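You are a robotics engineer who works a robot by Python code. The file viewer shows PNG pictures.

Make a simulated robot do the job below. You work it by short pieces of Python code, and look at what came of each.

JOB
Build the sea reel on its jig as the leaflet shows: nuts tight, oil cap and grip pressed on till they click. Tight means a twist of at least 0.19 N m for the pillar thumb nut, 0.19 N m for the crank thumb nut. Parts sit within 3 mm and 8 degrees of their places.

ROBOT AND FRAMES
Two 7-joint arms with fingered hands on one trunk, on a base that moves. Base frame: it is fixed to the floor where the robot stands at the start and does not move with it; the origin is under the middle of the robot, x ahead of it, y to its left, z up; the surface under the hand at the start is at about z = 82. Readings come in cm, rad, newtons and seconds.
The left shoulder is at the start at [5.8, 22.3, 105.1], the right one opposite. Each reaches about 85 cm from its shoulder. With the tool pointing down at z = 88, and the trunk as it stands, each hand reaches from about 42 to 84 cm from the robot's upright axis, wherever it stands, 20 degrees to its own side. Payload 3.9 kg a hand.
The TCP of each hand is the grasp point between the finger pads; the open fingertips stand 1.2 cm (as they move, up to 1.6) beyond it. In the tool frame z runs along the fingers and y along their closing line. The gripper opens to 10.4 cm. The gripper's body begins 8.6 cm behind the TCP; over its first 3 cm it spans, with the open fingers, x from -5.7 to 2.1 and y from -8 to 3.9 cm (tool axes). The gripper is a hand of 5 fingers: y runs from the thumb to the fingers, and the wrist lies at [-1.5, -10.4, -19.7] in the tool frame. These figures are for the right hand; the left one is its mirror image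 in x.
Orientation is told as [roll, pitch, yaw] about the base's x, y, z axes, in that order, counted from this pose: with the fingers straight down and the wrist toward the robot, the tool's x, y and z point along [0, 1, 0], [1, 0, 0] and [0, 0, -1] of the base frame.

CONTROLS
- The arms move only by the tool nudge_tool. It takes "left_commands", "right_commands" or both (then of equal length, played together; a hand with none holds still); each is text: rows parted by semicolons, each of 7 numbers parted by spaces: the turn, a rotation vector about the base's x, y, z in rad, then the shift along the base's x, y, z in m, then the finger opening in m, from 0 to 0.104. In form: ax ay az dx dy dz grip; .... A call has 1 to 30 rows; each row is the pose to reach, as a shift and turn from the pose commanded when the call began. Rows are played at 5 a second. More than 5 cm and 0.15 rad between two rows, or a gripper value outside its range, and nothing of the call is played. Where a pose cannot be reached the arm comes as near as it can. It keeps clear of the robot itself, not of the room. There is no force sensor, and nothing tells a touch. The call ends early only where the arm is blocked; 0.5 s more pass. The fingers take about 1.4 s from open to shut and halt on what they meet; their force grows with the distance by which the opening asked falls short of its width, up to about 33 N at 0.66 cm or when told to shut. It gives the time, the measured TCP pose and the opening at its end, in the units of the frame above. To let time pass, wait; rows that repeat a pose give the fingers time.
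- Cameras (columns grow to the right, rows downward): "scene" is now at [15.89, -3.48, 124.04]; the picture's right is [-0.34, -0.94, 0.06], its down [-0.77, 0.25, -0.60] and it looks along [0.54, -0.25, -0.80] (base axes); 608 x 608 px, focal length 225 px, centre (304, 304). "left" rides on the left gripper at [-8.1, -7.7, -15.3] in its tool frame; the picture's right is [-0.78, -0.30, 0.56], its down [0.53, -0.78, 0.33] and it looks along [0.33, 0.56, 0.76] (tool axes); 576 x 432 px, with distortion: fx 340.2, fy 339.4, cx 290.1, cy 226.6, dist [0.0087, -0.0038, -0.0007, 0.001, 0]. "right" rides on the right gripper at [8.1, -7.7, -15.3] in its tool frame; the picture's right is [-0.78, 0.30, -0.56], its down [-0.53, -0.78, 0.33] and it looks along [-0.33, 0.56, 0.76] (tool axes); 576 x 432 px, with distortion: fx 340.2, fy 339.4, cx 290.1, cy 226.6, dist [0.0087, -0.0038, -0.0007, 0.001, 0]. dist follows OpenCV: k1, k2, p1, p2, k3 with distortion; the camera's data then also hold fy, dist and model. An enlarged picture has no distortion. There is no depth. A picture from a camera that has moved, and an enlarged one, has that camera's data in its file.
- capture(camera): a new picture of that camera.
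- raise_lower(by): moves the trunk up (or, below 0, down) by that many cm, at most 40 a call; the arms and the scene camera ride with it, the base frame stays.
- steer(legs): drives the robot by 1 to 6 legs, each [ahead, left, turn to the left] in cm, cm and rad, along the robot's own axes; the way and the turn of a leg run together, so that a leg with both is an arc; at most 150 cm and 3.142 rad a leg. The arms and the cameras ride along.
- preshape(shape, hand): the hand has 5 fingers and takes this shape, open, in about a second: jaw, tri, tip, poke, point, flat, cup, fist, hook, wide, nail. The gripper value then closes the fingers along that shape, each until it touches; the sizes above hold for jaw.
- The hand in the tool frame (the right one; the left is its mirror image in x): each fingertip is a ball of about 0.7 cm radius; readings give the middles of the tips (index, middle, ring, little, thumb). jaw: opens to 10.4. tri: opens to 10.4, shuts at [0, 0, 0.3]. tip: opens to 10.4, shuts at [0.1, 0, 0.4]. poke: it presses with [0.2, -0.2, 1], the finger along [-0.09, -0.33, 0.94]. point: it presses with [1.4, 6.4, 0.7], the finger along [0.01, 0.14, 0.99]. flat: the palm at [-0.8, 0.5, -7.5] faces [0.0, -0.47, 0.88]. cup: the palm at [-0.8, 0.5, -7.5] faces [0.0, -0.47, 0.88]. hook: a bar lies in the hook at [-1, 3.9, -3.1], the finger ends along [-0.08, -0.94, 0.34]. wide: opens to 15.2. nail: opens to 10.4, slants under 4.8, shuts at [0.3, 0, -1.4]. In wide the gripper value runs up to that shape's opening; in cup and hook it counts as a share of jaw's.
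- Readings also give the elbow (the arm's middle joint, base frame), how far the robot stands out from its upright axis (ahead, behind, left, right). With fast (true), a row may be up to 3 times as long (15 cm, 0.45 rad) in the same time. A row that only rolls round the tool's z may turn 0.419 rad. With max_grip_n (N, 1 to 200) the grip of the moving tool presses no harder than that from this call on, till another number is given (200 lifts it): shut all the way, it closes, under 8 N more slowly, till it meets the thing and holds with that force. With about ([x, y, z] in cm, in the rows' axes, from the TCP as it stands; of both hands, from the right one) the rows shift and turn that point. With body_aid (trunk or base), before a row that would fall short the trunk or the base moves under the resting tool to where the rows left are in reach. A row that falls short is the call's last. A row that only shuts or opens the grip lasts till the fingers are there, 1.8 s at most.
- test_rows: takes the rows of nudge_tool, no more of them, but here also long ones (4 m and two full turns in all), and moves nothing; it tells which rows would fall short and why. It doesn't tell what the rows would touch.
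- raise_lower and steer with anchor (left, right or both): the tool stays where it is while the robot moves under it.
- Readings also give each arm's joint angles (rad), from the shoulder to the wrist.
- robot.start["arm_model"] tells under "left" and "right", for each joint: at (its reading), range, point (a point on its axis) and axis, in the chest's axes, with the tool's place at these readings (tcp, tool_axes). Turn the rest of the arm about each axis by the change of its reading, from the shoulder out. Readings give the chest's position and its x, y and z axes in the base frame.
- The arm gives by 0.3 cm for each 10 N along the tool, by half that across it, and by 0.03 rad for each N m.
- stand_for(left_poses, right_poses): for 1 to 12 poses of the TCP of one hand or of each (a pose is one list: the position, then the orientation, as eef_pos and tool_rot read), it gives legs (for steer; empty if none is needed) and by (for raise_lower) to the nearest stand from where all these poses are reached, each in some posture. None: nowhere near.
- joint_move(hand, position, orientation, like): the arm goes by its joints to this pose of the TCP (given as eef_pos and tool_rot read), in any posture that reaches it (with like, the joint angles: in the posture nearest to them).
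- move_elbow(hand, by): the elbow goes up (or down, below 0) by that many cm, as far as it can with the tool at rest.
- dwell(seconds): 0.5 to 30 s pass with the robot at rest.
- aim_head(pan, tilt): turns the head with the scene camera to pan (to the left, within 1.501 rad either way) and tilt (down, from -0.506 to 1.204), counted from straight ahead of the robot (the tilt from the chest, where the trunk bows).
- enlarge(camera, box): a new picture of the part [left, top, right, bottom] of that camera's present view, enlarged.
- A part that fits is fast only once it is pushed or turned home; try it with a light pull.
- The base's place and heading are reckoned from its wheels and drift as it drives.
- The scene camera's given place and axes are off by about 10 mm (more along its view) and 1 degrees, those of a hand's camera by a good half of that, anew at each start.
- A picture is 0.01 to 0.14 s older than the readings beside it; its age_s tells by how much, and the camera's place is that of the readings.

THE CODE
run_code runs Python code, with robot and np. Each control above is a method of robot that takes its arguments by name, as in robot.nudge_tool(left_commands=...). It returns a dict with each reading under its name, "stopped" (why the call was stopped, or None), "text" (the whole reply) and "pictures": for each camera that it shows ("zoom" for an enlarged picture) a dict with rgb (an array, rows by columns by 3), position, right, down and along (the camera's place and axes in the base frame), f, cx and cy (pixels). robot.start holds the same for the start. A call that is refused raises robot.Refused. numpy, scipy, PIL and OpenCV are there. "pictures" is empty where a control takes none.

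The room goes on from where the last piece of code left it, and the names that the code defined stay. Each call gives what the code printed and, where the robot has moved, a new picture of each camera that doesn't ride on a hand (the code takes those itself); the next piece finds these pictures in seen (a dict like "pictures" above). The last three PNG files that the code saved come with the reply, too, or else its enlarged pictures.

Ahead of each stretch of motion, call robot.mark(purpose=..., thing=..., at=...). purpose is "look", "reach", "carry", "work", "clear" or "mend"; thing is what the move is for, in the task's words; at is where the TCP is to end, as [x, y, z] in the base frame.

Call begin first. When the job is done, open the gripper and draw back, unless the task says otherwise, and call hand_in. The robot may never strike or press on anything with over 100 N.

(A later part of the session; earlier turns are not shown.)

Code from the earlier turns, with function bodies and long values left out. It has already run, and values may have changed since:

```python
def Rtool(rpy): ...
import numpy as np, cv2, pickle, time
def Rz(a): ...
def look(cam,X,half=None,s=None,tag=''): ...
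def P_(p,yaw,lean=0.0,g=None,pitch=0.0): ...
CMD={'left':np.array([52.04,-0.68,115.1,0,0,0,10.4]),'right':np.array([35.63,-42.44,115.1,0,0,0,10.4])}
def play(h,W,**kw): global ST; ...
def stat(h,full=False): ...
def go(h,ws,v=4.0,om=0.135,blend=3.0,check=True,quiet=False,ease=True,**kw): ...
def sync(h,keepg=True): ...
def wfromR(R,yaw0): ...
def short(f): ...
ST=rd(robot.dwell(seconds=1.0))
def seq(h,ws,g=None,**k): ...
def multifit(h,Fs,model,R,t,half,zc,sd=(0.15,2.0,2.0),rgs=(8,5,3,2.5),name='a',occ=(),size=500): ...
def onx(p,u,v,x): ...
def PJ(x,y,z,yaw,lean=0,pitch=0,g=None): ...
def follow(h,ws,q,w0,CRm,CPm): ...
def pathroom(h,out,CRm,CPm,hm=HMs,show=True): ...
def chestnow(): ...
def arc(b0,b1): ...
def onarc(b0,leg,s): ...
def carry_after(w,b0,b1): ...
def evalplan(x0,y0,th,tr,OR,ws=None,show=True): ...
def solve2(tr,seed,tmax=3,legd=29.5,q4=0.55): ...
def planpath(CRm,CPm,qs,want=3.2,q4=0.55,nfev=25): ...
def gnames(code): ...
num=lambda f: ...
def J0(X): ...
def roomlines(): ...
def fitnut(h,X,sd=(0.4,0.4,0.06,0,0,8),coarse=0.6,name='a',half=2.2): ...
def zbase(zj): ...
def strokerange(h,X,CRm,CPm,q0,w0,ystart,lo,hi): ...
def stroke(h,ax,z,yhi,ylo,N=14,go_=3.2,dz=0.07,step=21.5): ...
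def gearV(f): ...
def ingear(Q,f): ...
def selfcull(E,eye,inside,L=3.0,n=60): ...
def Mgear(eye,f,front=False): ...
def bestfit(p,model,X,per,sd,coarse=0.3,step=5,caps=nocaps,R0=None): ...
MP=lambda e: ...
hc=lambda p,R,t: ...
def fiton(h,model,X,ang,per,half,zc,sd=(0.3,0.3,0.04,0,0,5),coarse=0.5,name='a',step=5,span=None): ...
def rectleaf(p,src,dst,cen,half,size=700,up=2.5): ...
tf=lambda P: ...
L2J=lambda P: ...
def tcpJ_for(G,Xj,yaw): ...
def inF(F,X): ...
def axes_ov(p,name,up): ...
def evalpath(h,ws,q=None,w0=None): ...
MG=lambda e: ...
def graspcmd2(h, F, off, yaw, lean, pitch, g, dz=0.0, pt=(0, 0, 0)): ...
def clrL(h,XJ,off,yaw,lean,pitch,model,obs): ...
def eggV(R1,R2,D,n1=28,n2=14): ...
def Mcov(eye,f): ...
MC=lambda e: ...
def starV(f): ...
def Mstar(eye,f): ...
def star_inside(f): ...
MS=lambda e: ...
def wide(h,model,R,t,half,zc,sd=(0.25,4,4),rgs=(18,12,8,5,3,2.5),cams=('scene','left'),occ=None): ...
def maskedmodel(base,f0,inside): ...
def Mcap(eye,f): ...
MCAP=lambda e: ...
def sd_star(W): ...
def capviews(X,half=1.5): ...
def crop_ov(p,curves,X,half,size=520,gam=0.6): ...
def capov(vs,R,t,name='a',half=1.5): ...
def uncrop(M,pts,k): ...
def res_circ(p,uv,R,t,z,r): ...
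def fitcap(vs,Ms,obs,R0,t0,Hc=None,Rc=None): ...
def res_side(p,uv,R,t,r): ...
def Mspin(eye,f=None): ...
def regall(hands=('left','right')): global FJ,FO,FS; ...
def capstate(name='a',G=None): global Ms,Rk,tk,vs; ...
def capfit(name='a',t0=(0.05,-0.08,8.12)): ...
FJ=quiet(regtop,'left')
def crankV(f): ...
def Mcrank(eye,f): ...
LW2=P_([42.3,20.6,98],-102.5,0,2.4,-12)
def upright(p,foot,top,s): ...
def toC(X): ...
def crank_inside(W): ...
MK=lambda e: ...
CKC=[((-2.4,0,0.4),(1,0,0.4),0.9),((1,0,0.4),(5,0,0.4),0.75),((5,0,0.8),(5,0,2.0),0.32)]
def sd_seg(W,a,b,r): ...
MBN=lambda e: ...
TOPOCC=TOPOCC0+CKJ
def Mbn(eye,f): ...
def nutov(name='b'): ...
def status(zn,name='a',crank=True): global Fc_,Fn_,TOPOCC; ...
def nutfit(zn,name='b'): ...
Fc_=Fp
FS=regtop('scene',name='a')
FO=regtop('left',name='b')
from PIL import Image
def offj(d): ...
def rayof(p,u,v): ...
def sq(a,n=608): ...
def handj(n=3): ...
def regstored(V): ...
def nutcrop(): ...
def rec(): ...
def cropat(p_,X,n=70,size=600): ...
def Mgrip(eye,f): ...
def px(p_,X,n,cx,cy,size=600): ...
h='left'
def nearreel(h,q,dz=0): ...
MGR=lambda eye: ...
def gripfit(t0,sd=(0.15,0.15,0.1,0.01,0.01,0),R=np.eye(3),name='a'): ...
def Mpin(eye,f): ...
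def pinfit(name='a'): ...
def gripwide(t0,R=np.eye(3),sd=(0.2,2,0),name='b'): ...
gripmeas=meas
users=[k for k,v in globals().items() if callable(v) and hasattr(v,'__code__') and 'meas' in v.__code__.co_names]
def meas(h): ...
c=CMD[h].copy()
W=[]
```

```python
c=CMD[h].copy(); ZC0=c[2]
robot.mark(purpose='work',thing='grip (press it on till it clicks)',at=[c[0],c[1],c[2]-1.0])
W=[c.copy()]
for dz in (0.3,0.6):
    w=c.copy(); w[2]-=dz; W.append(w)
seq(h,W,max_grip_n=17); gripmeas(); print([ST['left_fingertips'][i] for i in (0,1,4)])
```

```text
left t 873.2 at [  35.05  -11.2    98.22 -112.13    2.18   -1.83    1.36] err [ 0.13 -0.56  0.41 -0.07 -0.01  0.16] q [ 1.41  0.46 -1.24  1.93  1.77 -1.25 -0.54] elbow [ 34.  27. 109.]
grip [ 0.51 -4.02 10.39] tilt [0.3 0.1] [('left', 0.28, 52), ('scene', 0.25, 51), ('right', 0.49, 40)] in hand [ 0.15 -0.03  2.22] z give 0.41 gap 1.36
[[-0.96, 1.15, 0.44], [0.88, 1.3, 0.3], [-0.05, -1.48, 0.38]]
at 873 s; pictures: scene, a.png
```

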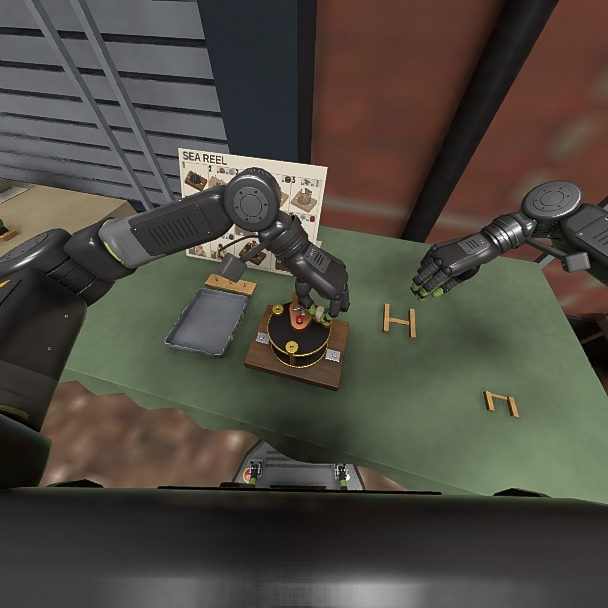

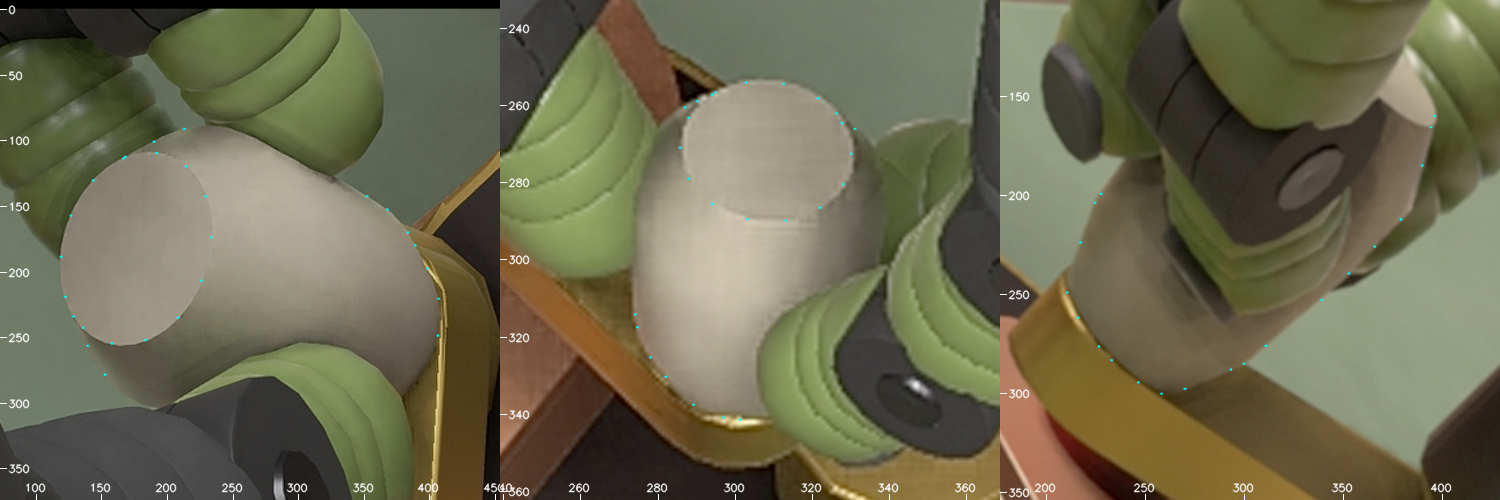

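```python
W=[]
for dz in (0.9,1.15):
    w=c.copy(); w[2]=ZC0-dz; W.append(w)
seq(h,W); gripmeas(); print([ST['left_fingertips'][i] for i in (0,1,4)])
```

```text
left t 874.0 at [  35.14  -11.29   98.25 -112.01    2.41   -1.95    1.39] err [ 0.22 -0.65  0.99  0.05  0.22  0.05] q [ 1.4   0.46 -1.24  1.93  1.77 -1.25 -0.54] elbow [ 34.  27. 109.]
grip [ 0.52 -4.02 10.39] tilt [ 0.5 -0. ] [('left', 0.49, 57), ('scene', 0.25, 54), ('right', 0.27, 34)] in hand [ 0.14 -0.05  2.12] z give 0.99 gap 1.39
[[-0.96, 1.15, 0.44], [0.88, 1.3, 0.3], [0.02, -1.52, 0.23]]
at 874 s; pictures: scene, a.png
```

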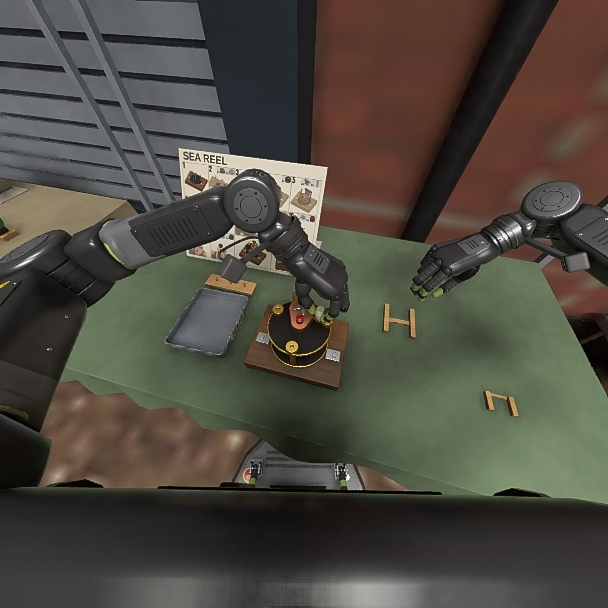

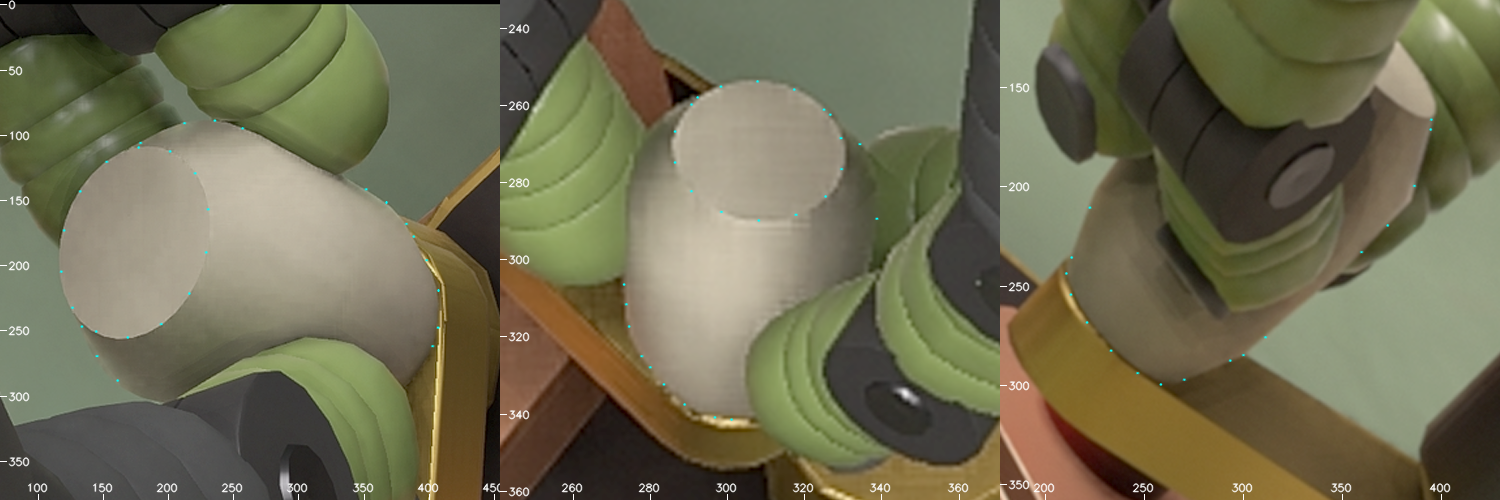

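```python
robot.mark(purpose='work',thing='grip (light pull to check that it holds)',at=[c[0],c[1],ZC0+0.25])
w=c.copy(); w[2]=ZC0-0.35
seq(h,[w,w,w],max_grip_n=2.5)
gripmeas(); print([ST['left_fingertips'][i] for i in (0,1,4)])
W=[]
for dz in (-0.05,0.25):
    w=c.copy(); w[2]=ZC0+dz; W.append(w)
seq(h,W); gripmeas(name='b'); print([ST['left_fingertips'][i] for i in (0,1,4)])
```

```text
left t 875.0 at [  35.22  -11.23   98.27 -112.13    2.01   -1.78    1.4 ] err [ 0.3  -0.59  0.21 -0.07 -0.18  0.22] q [ 1.41  0.46 -1.23  1.93  1.77 -1.25 -0.54] elbow [ 34.  27. 109.]
grip [ 0.52 -4.03 10.39] tilt [0.5 0.1] [('left', 0.43, 55), ('scene', 0.27, 54), ('right', 0.2, 29)] in hand [ 0.12 -0.01  2.22] z give 0.21 gap 1.4
[[-0.94, 1.17, 0.43], [0.89, 1.39, 0.31], [0.02, -1.56, 0.26]]
left t 875.8 at [  35.04  -11.05   98.42 -112.07    2.06   -1.49    1.51] err [ 0.12 -0.41 -0.24 -0.01 -0.12  0.51] q [ 1.41  0.46 -1.23  1.93  1.78 -1.26 -0.53] elbow [ 34.  27. 110.]
grip [ 0.52 -4.03 10.4 ] tilt [0.4 0.2] [('left', 0.27, 56), ('scene', 0.25, 55), ('right', 0.48, 44)] in hand [0.12 0.03 2.4 ] z give -0.24 gap 1.51
[[-0.94, 1.26, 0.45], [0.89, 1.58, 0.33], [0.02, -1.56, 0.26]]
at 876 s; pictures: scene, a.png, b.png
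```

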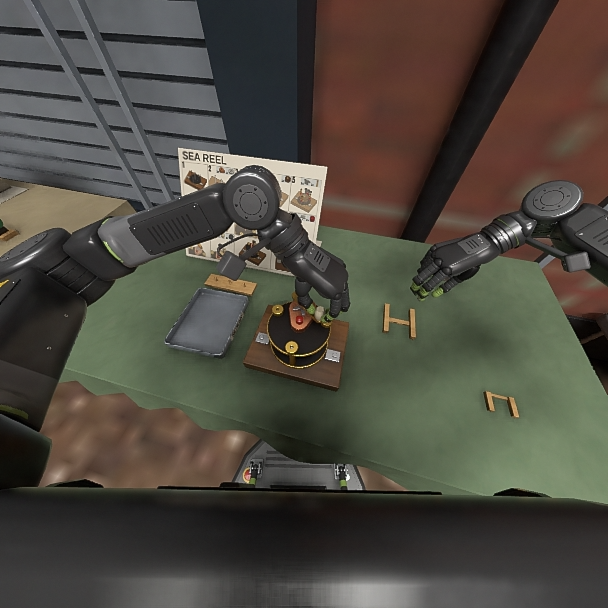

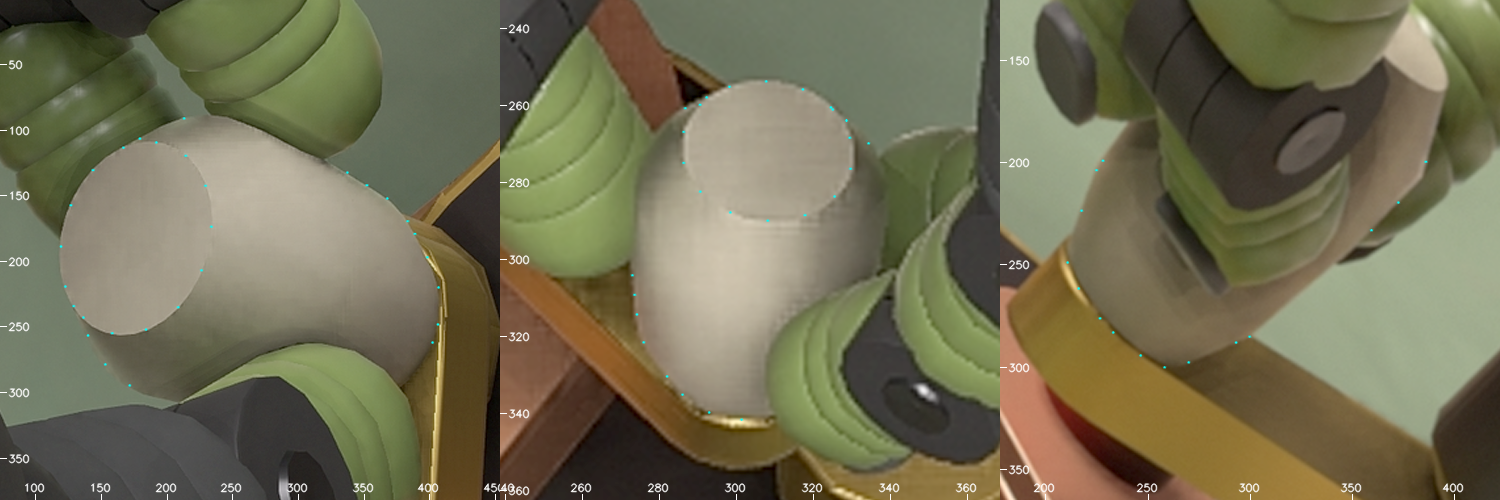

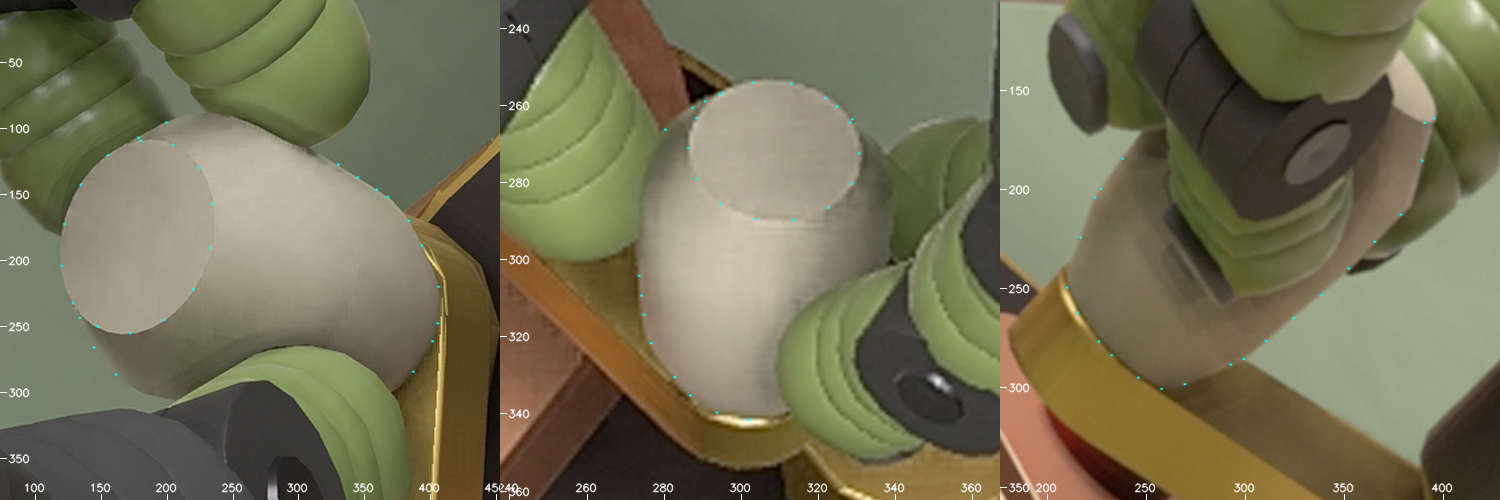

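```python
robot.mark(purpose='clear',thing='grip',at=list(LW2[:3]))
w0=CMD[h].copy(); w0[2]-=0.15; w0[6]=3.4
seq(h,[w0,w0],max_grip_n=200)
w1=w0.copy(); w1[2]+=4
w2=P_((38,4,102.5),-107,0,3.4,-7)
w3=LW2.copy(); w3[6]=4.0
ok,mar,out=evalpath(h,[w1,w2,w3]); print(ok,mar); pathroom(h,out,*chestnow(),show=True)
go(h,[w1,w2,w3],v=4.0,blend=2.0)
```

```text
left t 876.7 at [  35.05  -11.06   98.47 -112.13    2.18   -1.78    2.05] err [ 0.13 -0.42 -0.04 -0.07 -0.01  0.22] q [ 1.42  0.47 -1.24  1.93  1.78 -1.25 -0.54] elbow [ 34.  28. 110.]
True [1.49  0.874 1.344 0.555 0.629 0.449 1.691]
ok True end q [ 1.18  1.15 -0.98  1.6   2.23 -1.56 -1.31]
    board (25.9, 'hand', [-1.0, 29.0, 98.0])
    prop (26.4, 'hand', [-1.0, 29.0, 98.0])
    foot (27.2, 'hand', [-1.0, 29.0, 98.0])
    wall (52.5, 'wrist', [0.0, -3.0, 100.0])
    poleN (23.6, 'upper', [-1.0, 16.0, 101.0])
    poleF (50.7, 'wrist', [-1.0, 29.0, 98.0])
    table (16.6, 'hand', [-1.0, 29.0, 98.0])
    poleR (66.3, 'hand', [0.0, -3.0, 100.0])
    reel (0.7, 'hand', [0.0, -3.0, 100.0])
left t 879.4 at [  42.56   20.18   97.97 -102.62    0.06  -11.92    3.82] err [ 0.26 -0.42 -0.03 -0.12  0.06  0.08] q [ 1.2   1.15 -0.99  1.61  2.23 -1.56 -1.3 ] elbow [ 19.  44. 110.]
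   tips [[-0.82, 2.75, 0.41], [0.91, 2.71, 0.39], [2.53, -0.73, -5.55], [3.78, -0.75, -6.18], [0.1, -2.75, 0.42]] chest [0.06, -7.25, 115.16]
at 879 s; pictures: scene
```

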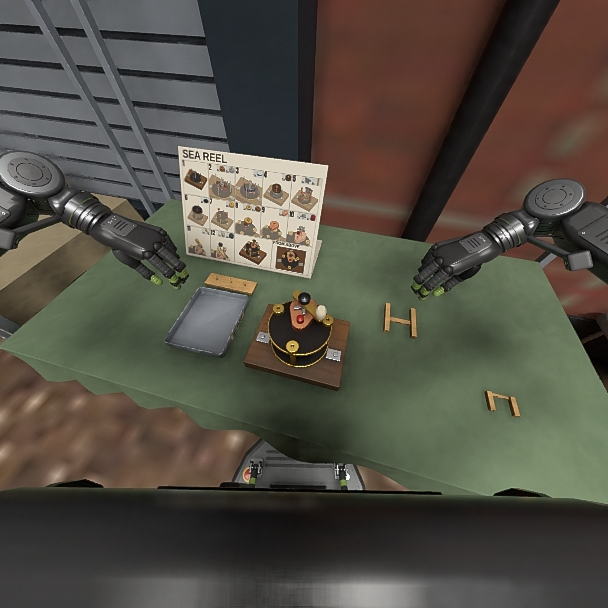

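```python
TOPOCC=TOPOCC+[((0.52,-4.02,11.0),(0.52,-4.02,12.9),1.05),((3.55,0,11.0),(3.55,0,11.4),1.3)]
regall(('left','right'))
G_,Fgj=gripwide([0.52,-4.02,10.39],name='c')
G_,Fck=wide('left',MK,Fc_['R'],Fc_['t'],6.0,0.5,sd=(0.1,3,4),rgs=(10,8,5,3,2.5),cams=('scene','right'),occ=TOPOCC[-2:])
Fcap=capfit('c',t0=(0.1,-0.05,8.15))
ims=[]
for c_,F_ in (('left',FJ),('scene',FS),('right',FO)):
    p_=look(c_,inF(F_,[0,0,6]),half=10); ims.append(sq(p_['rgb']))
Image.fromarray(np.hstack(ims)).save('a.png')
pl1=robot.enlarge(camera='scene',box=[228,215,322,285])['pictures']['zoom']['rgb']
Image.fromarray(pl1).save('b.png')
```

```text
jig [([35.8, -7.6, 85.61], 0.27), ([35.9, -7.31, 85.66], 0.26), ([35.8, -7.28, 85.72], 0.26)]
t [ 0.51 -4.03 10.4 ] rpy [0.1 0.6 0. ] q [('left', 0.64, 78), ('scene', 0.23, 90), ('right', 0.48, 80)] sd [0.01 0.02 0.   0.38 0.31 0.  ]
t [ 3.54 -0.04  9.69] rpy [   0.1   -0.2 -127.1] q [('left', 0.52, 106), ('scene', 0.23, 96), ('right', 0.25, 94)] sd [0.01 0.01 0.   0.24 0.32 0.15]
t [ 0.06 -0.05  8.14] rpy [1.3 0.3 0. ] q [('left', 0.64, 61), ('scene', 0.21, 62), ('right', 0.45, 44)] sd [0.01 0.01 0.01 0.62 0.69 0.  ]
at 879 s; pictures: c.png, a.png, b.png
```

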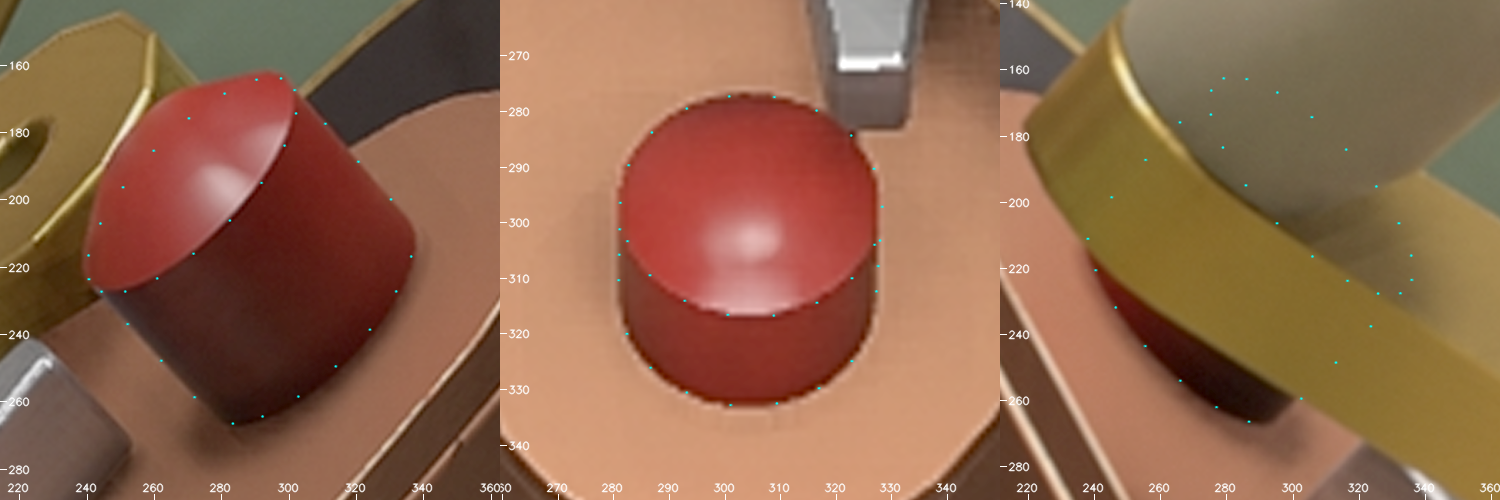

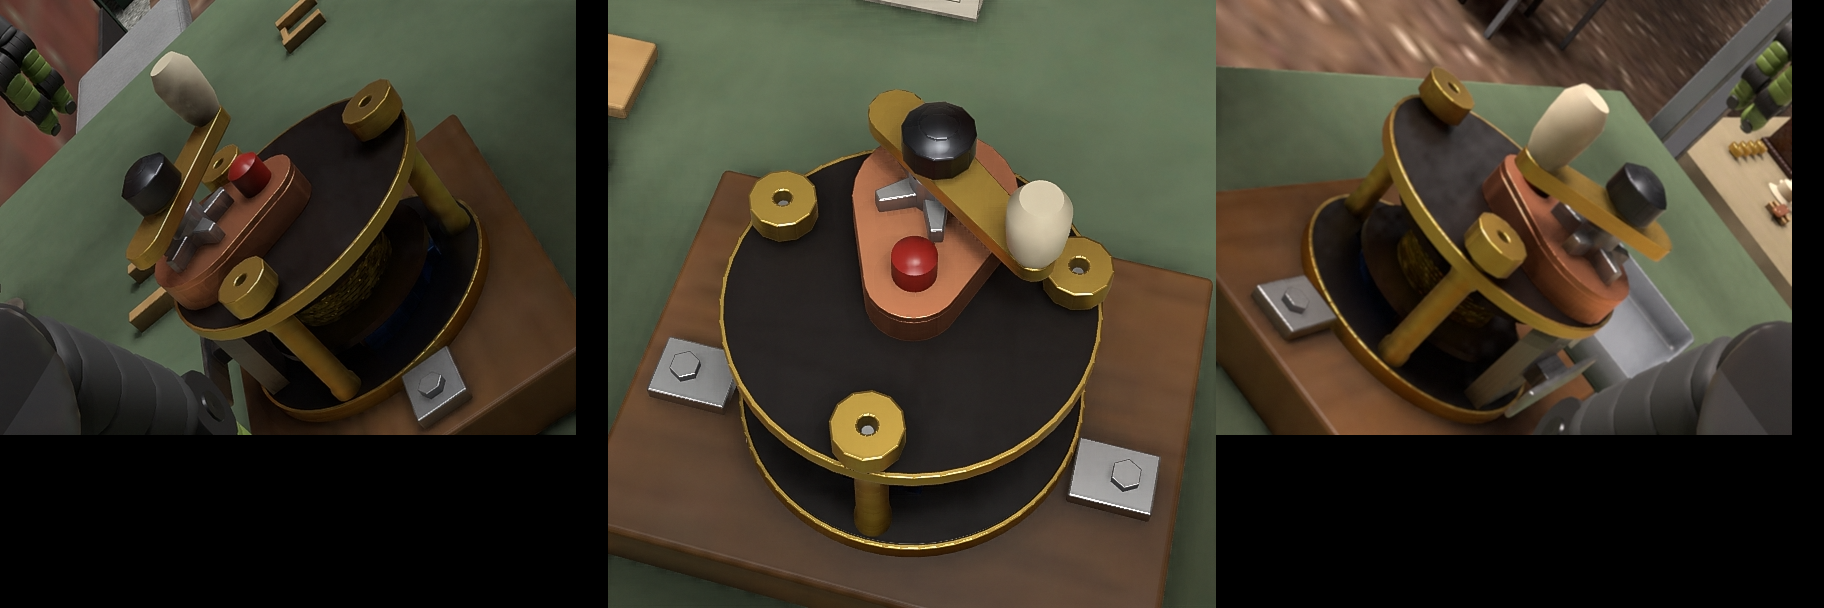

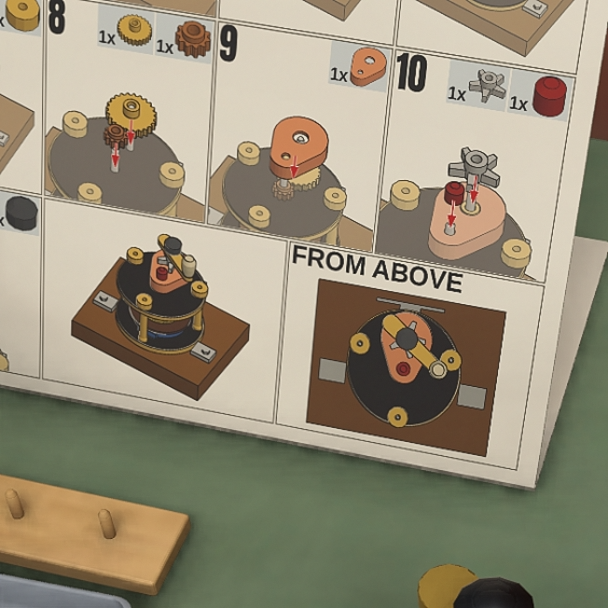

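```python
occ_=[(Fck['R']@np.array(a)+Fck['t'],Fck['R']@np.array(b)+Fck['t'],r_) for a,b,r_ in CKC]+TOPOCC[-2:]+[((0.06,-0.05,8.5),(0.06,-0.05,9.0),0.8)]
try:
    G_,Fst=multifit('left',{'left':FJ,'scene':FS,'right':FO},MS,Rz(np.radians(127)),np.array([3.52,0,8.1]),3.0,0.8,sd=(0.08,1,4),rgs=(10,8,5,3,2.5),name='a',occ=occ_)
except Exception as e:
    import traceback; traceback.print_exc()
ims=[]
for c_,F_ in (('left',FJ),('right',FO)):
    p_=look(c_,inF(F_,[0,0,2.0]),half=6.5); ims.append((255*np.clip(p_['rgb']/130.,0,1)**0.7).astype(np.uint8))
Image.fromarray(np.hstack(ims)).save('b.png')
Image.fromarray(robot.enlarge(camera='scene',box=[130,140,570,480])['pictures']['zoom']['rgb']).save('c.png')
```

```text
t [3.56 0.07 8.07] rpy [ -0.4  -0.5 123.2] q [('left', 0.63, 99), ('scene', 0.55, 83), ('right', 0.55, 101)] sd [0.01 0.01 0.   0.22 0.19 0.22]
at 879 s; pictures: a.png, b.png, c.png
```

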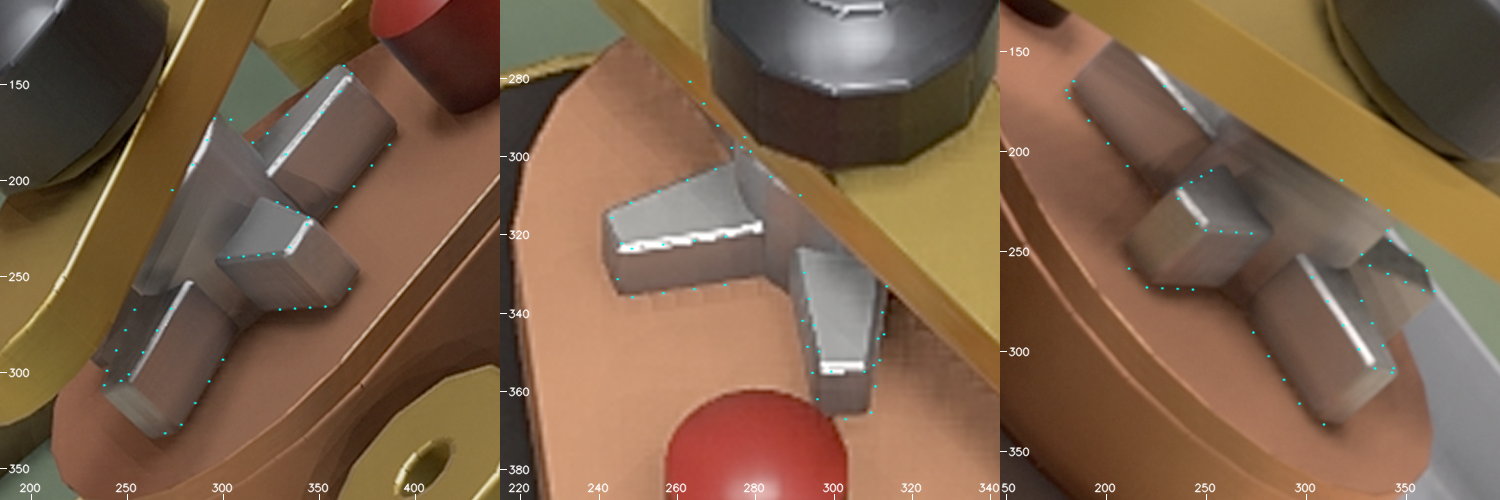

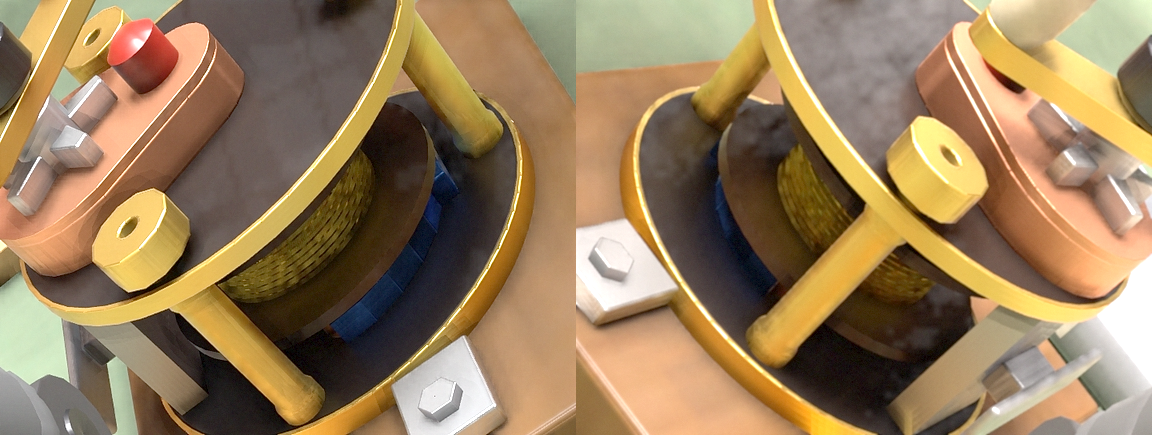

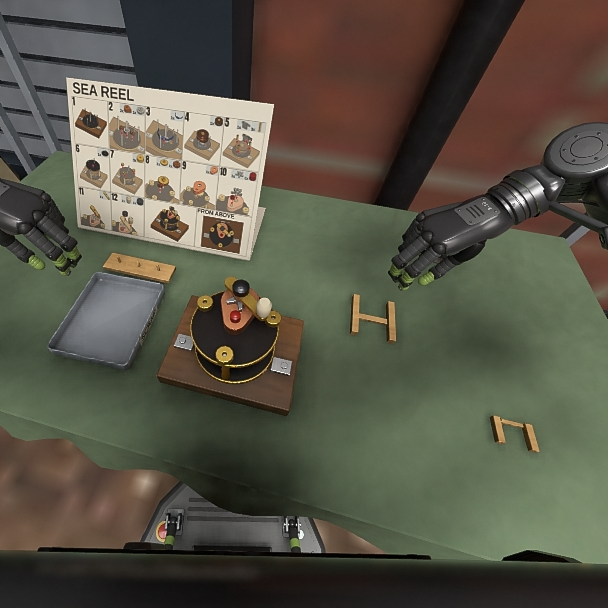

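Request:
hand_in()

```text
Handed in.
```

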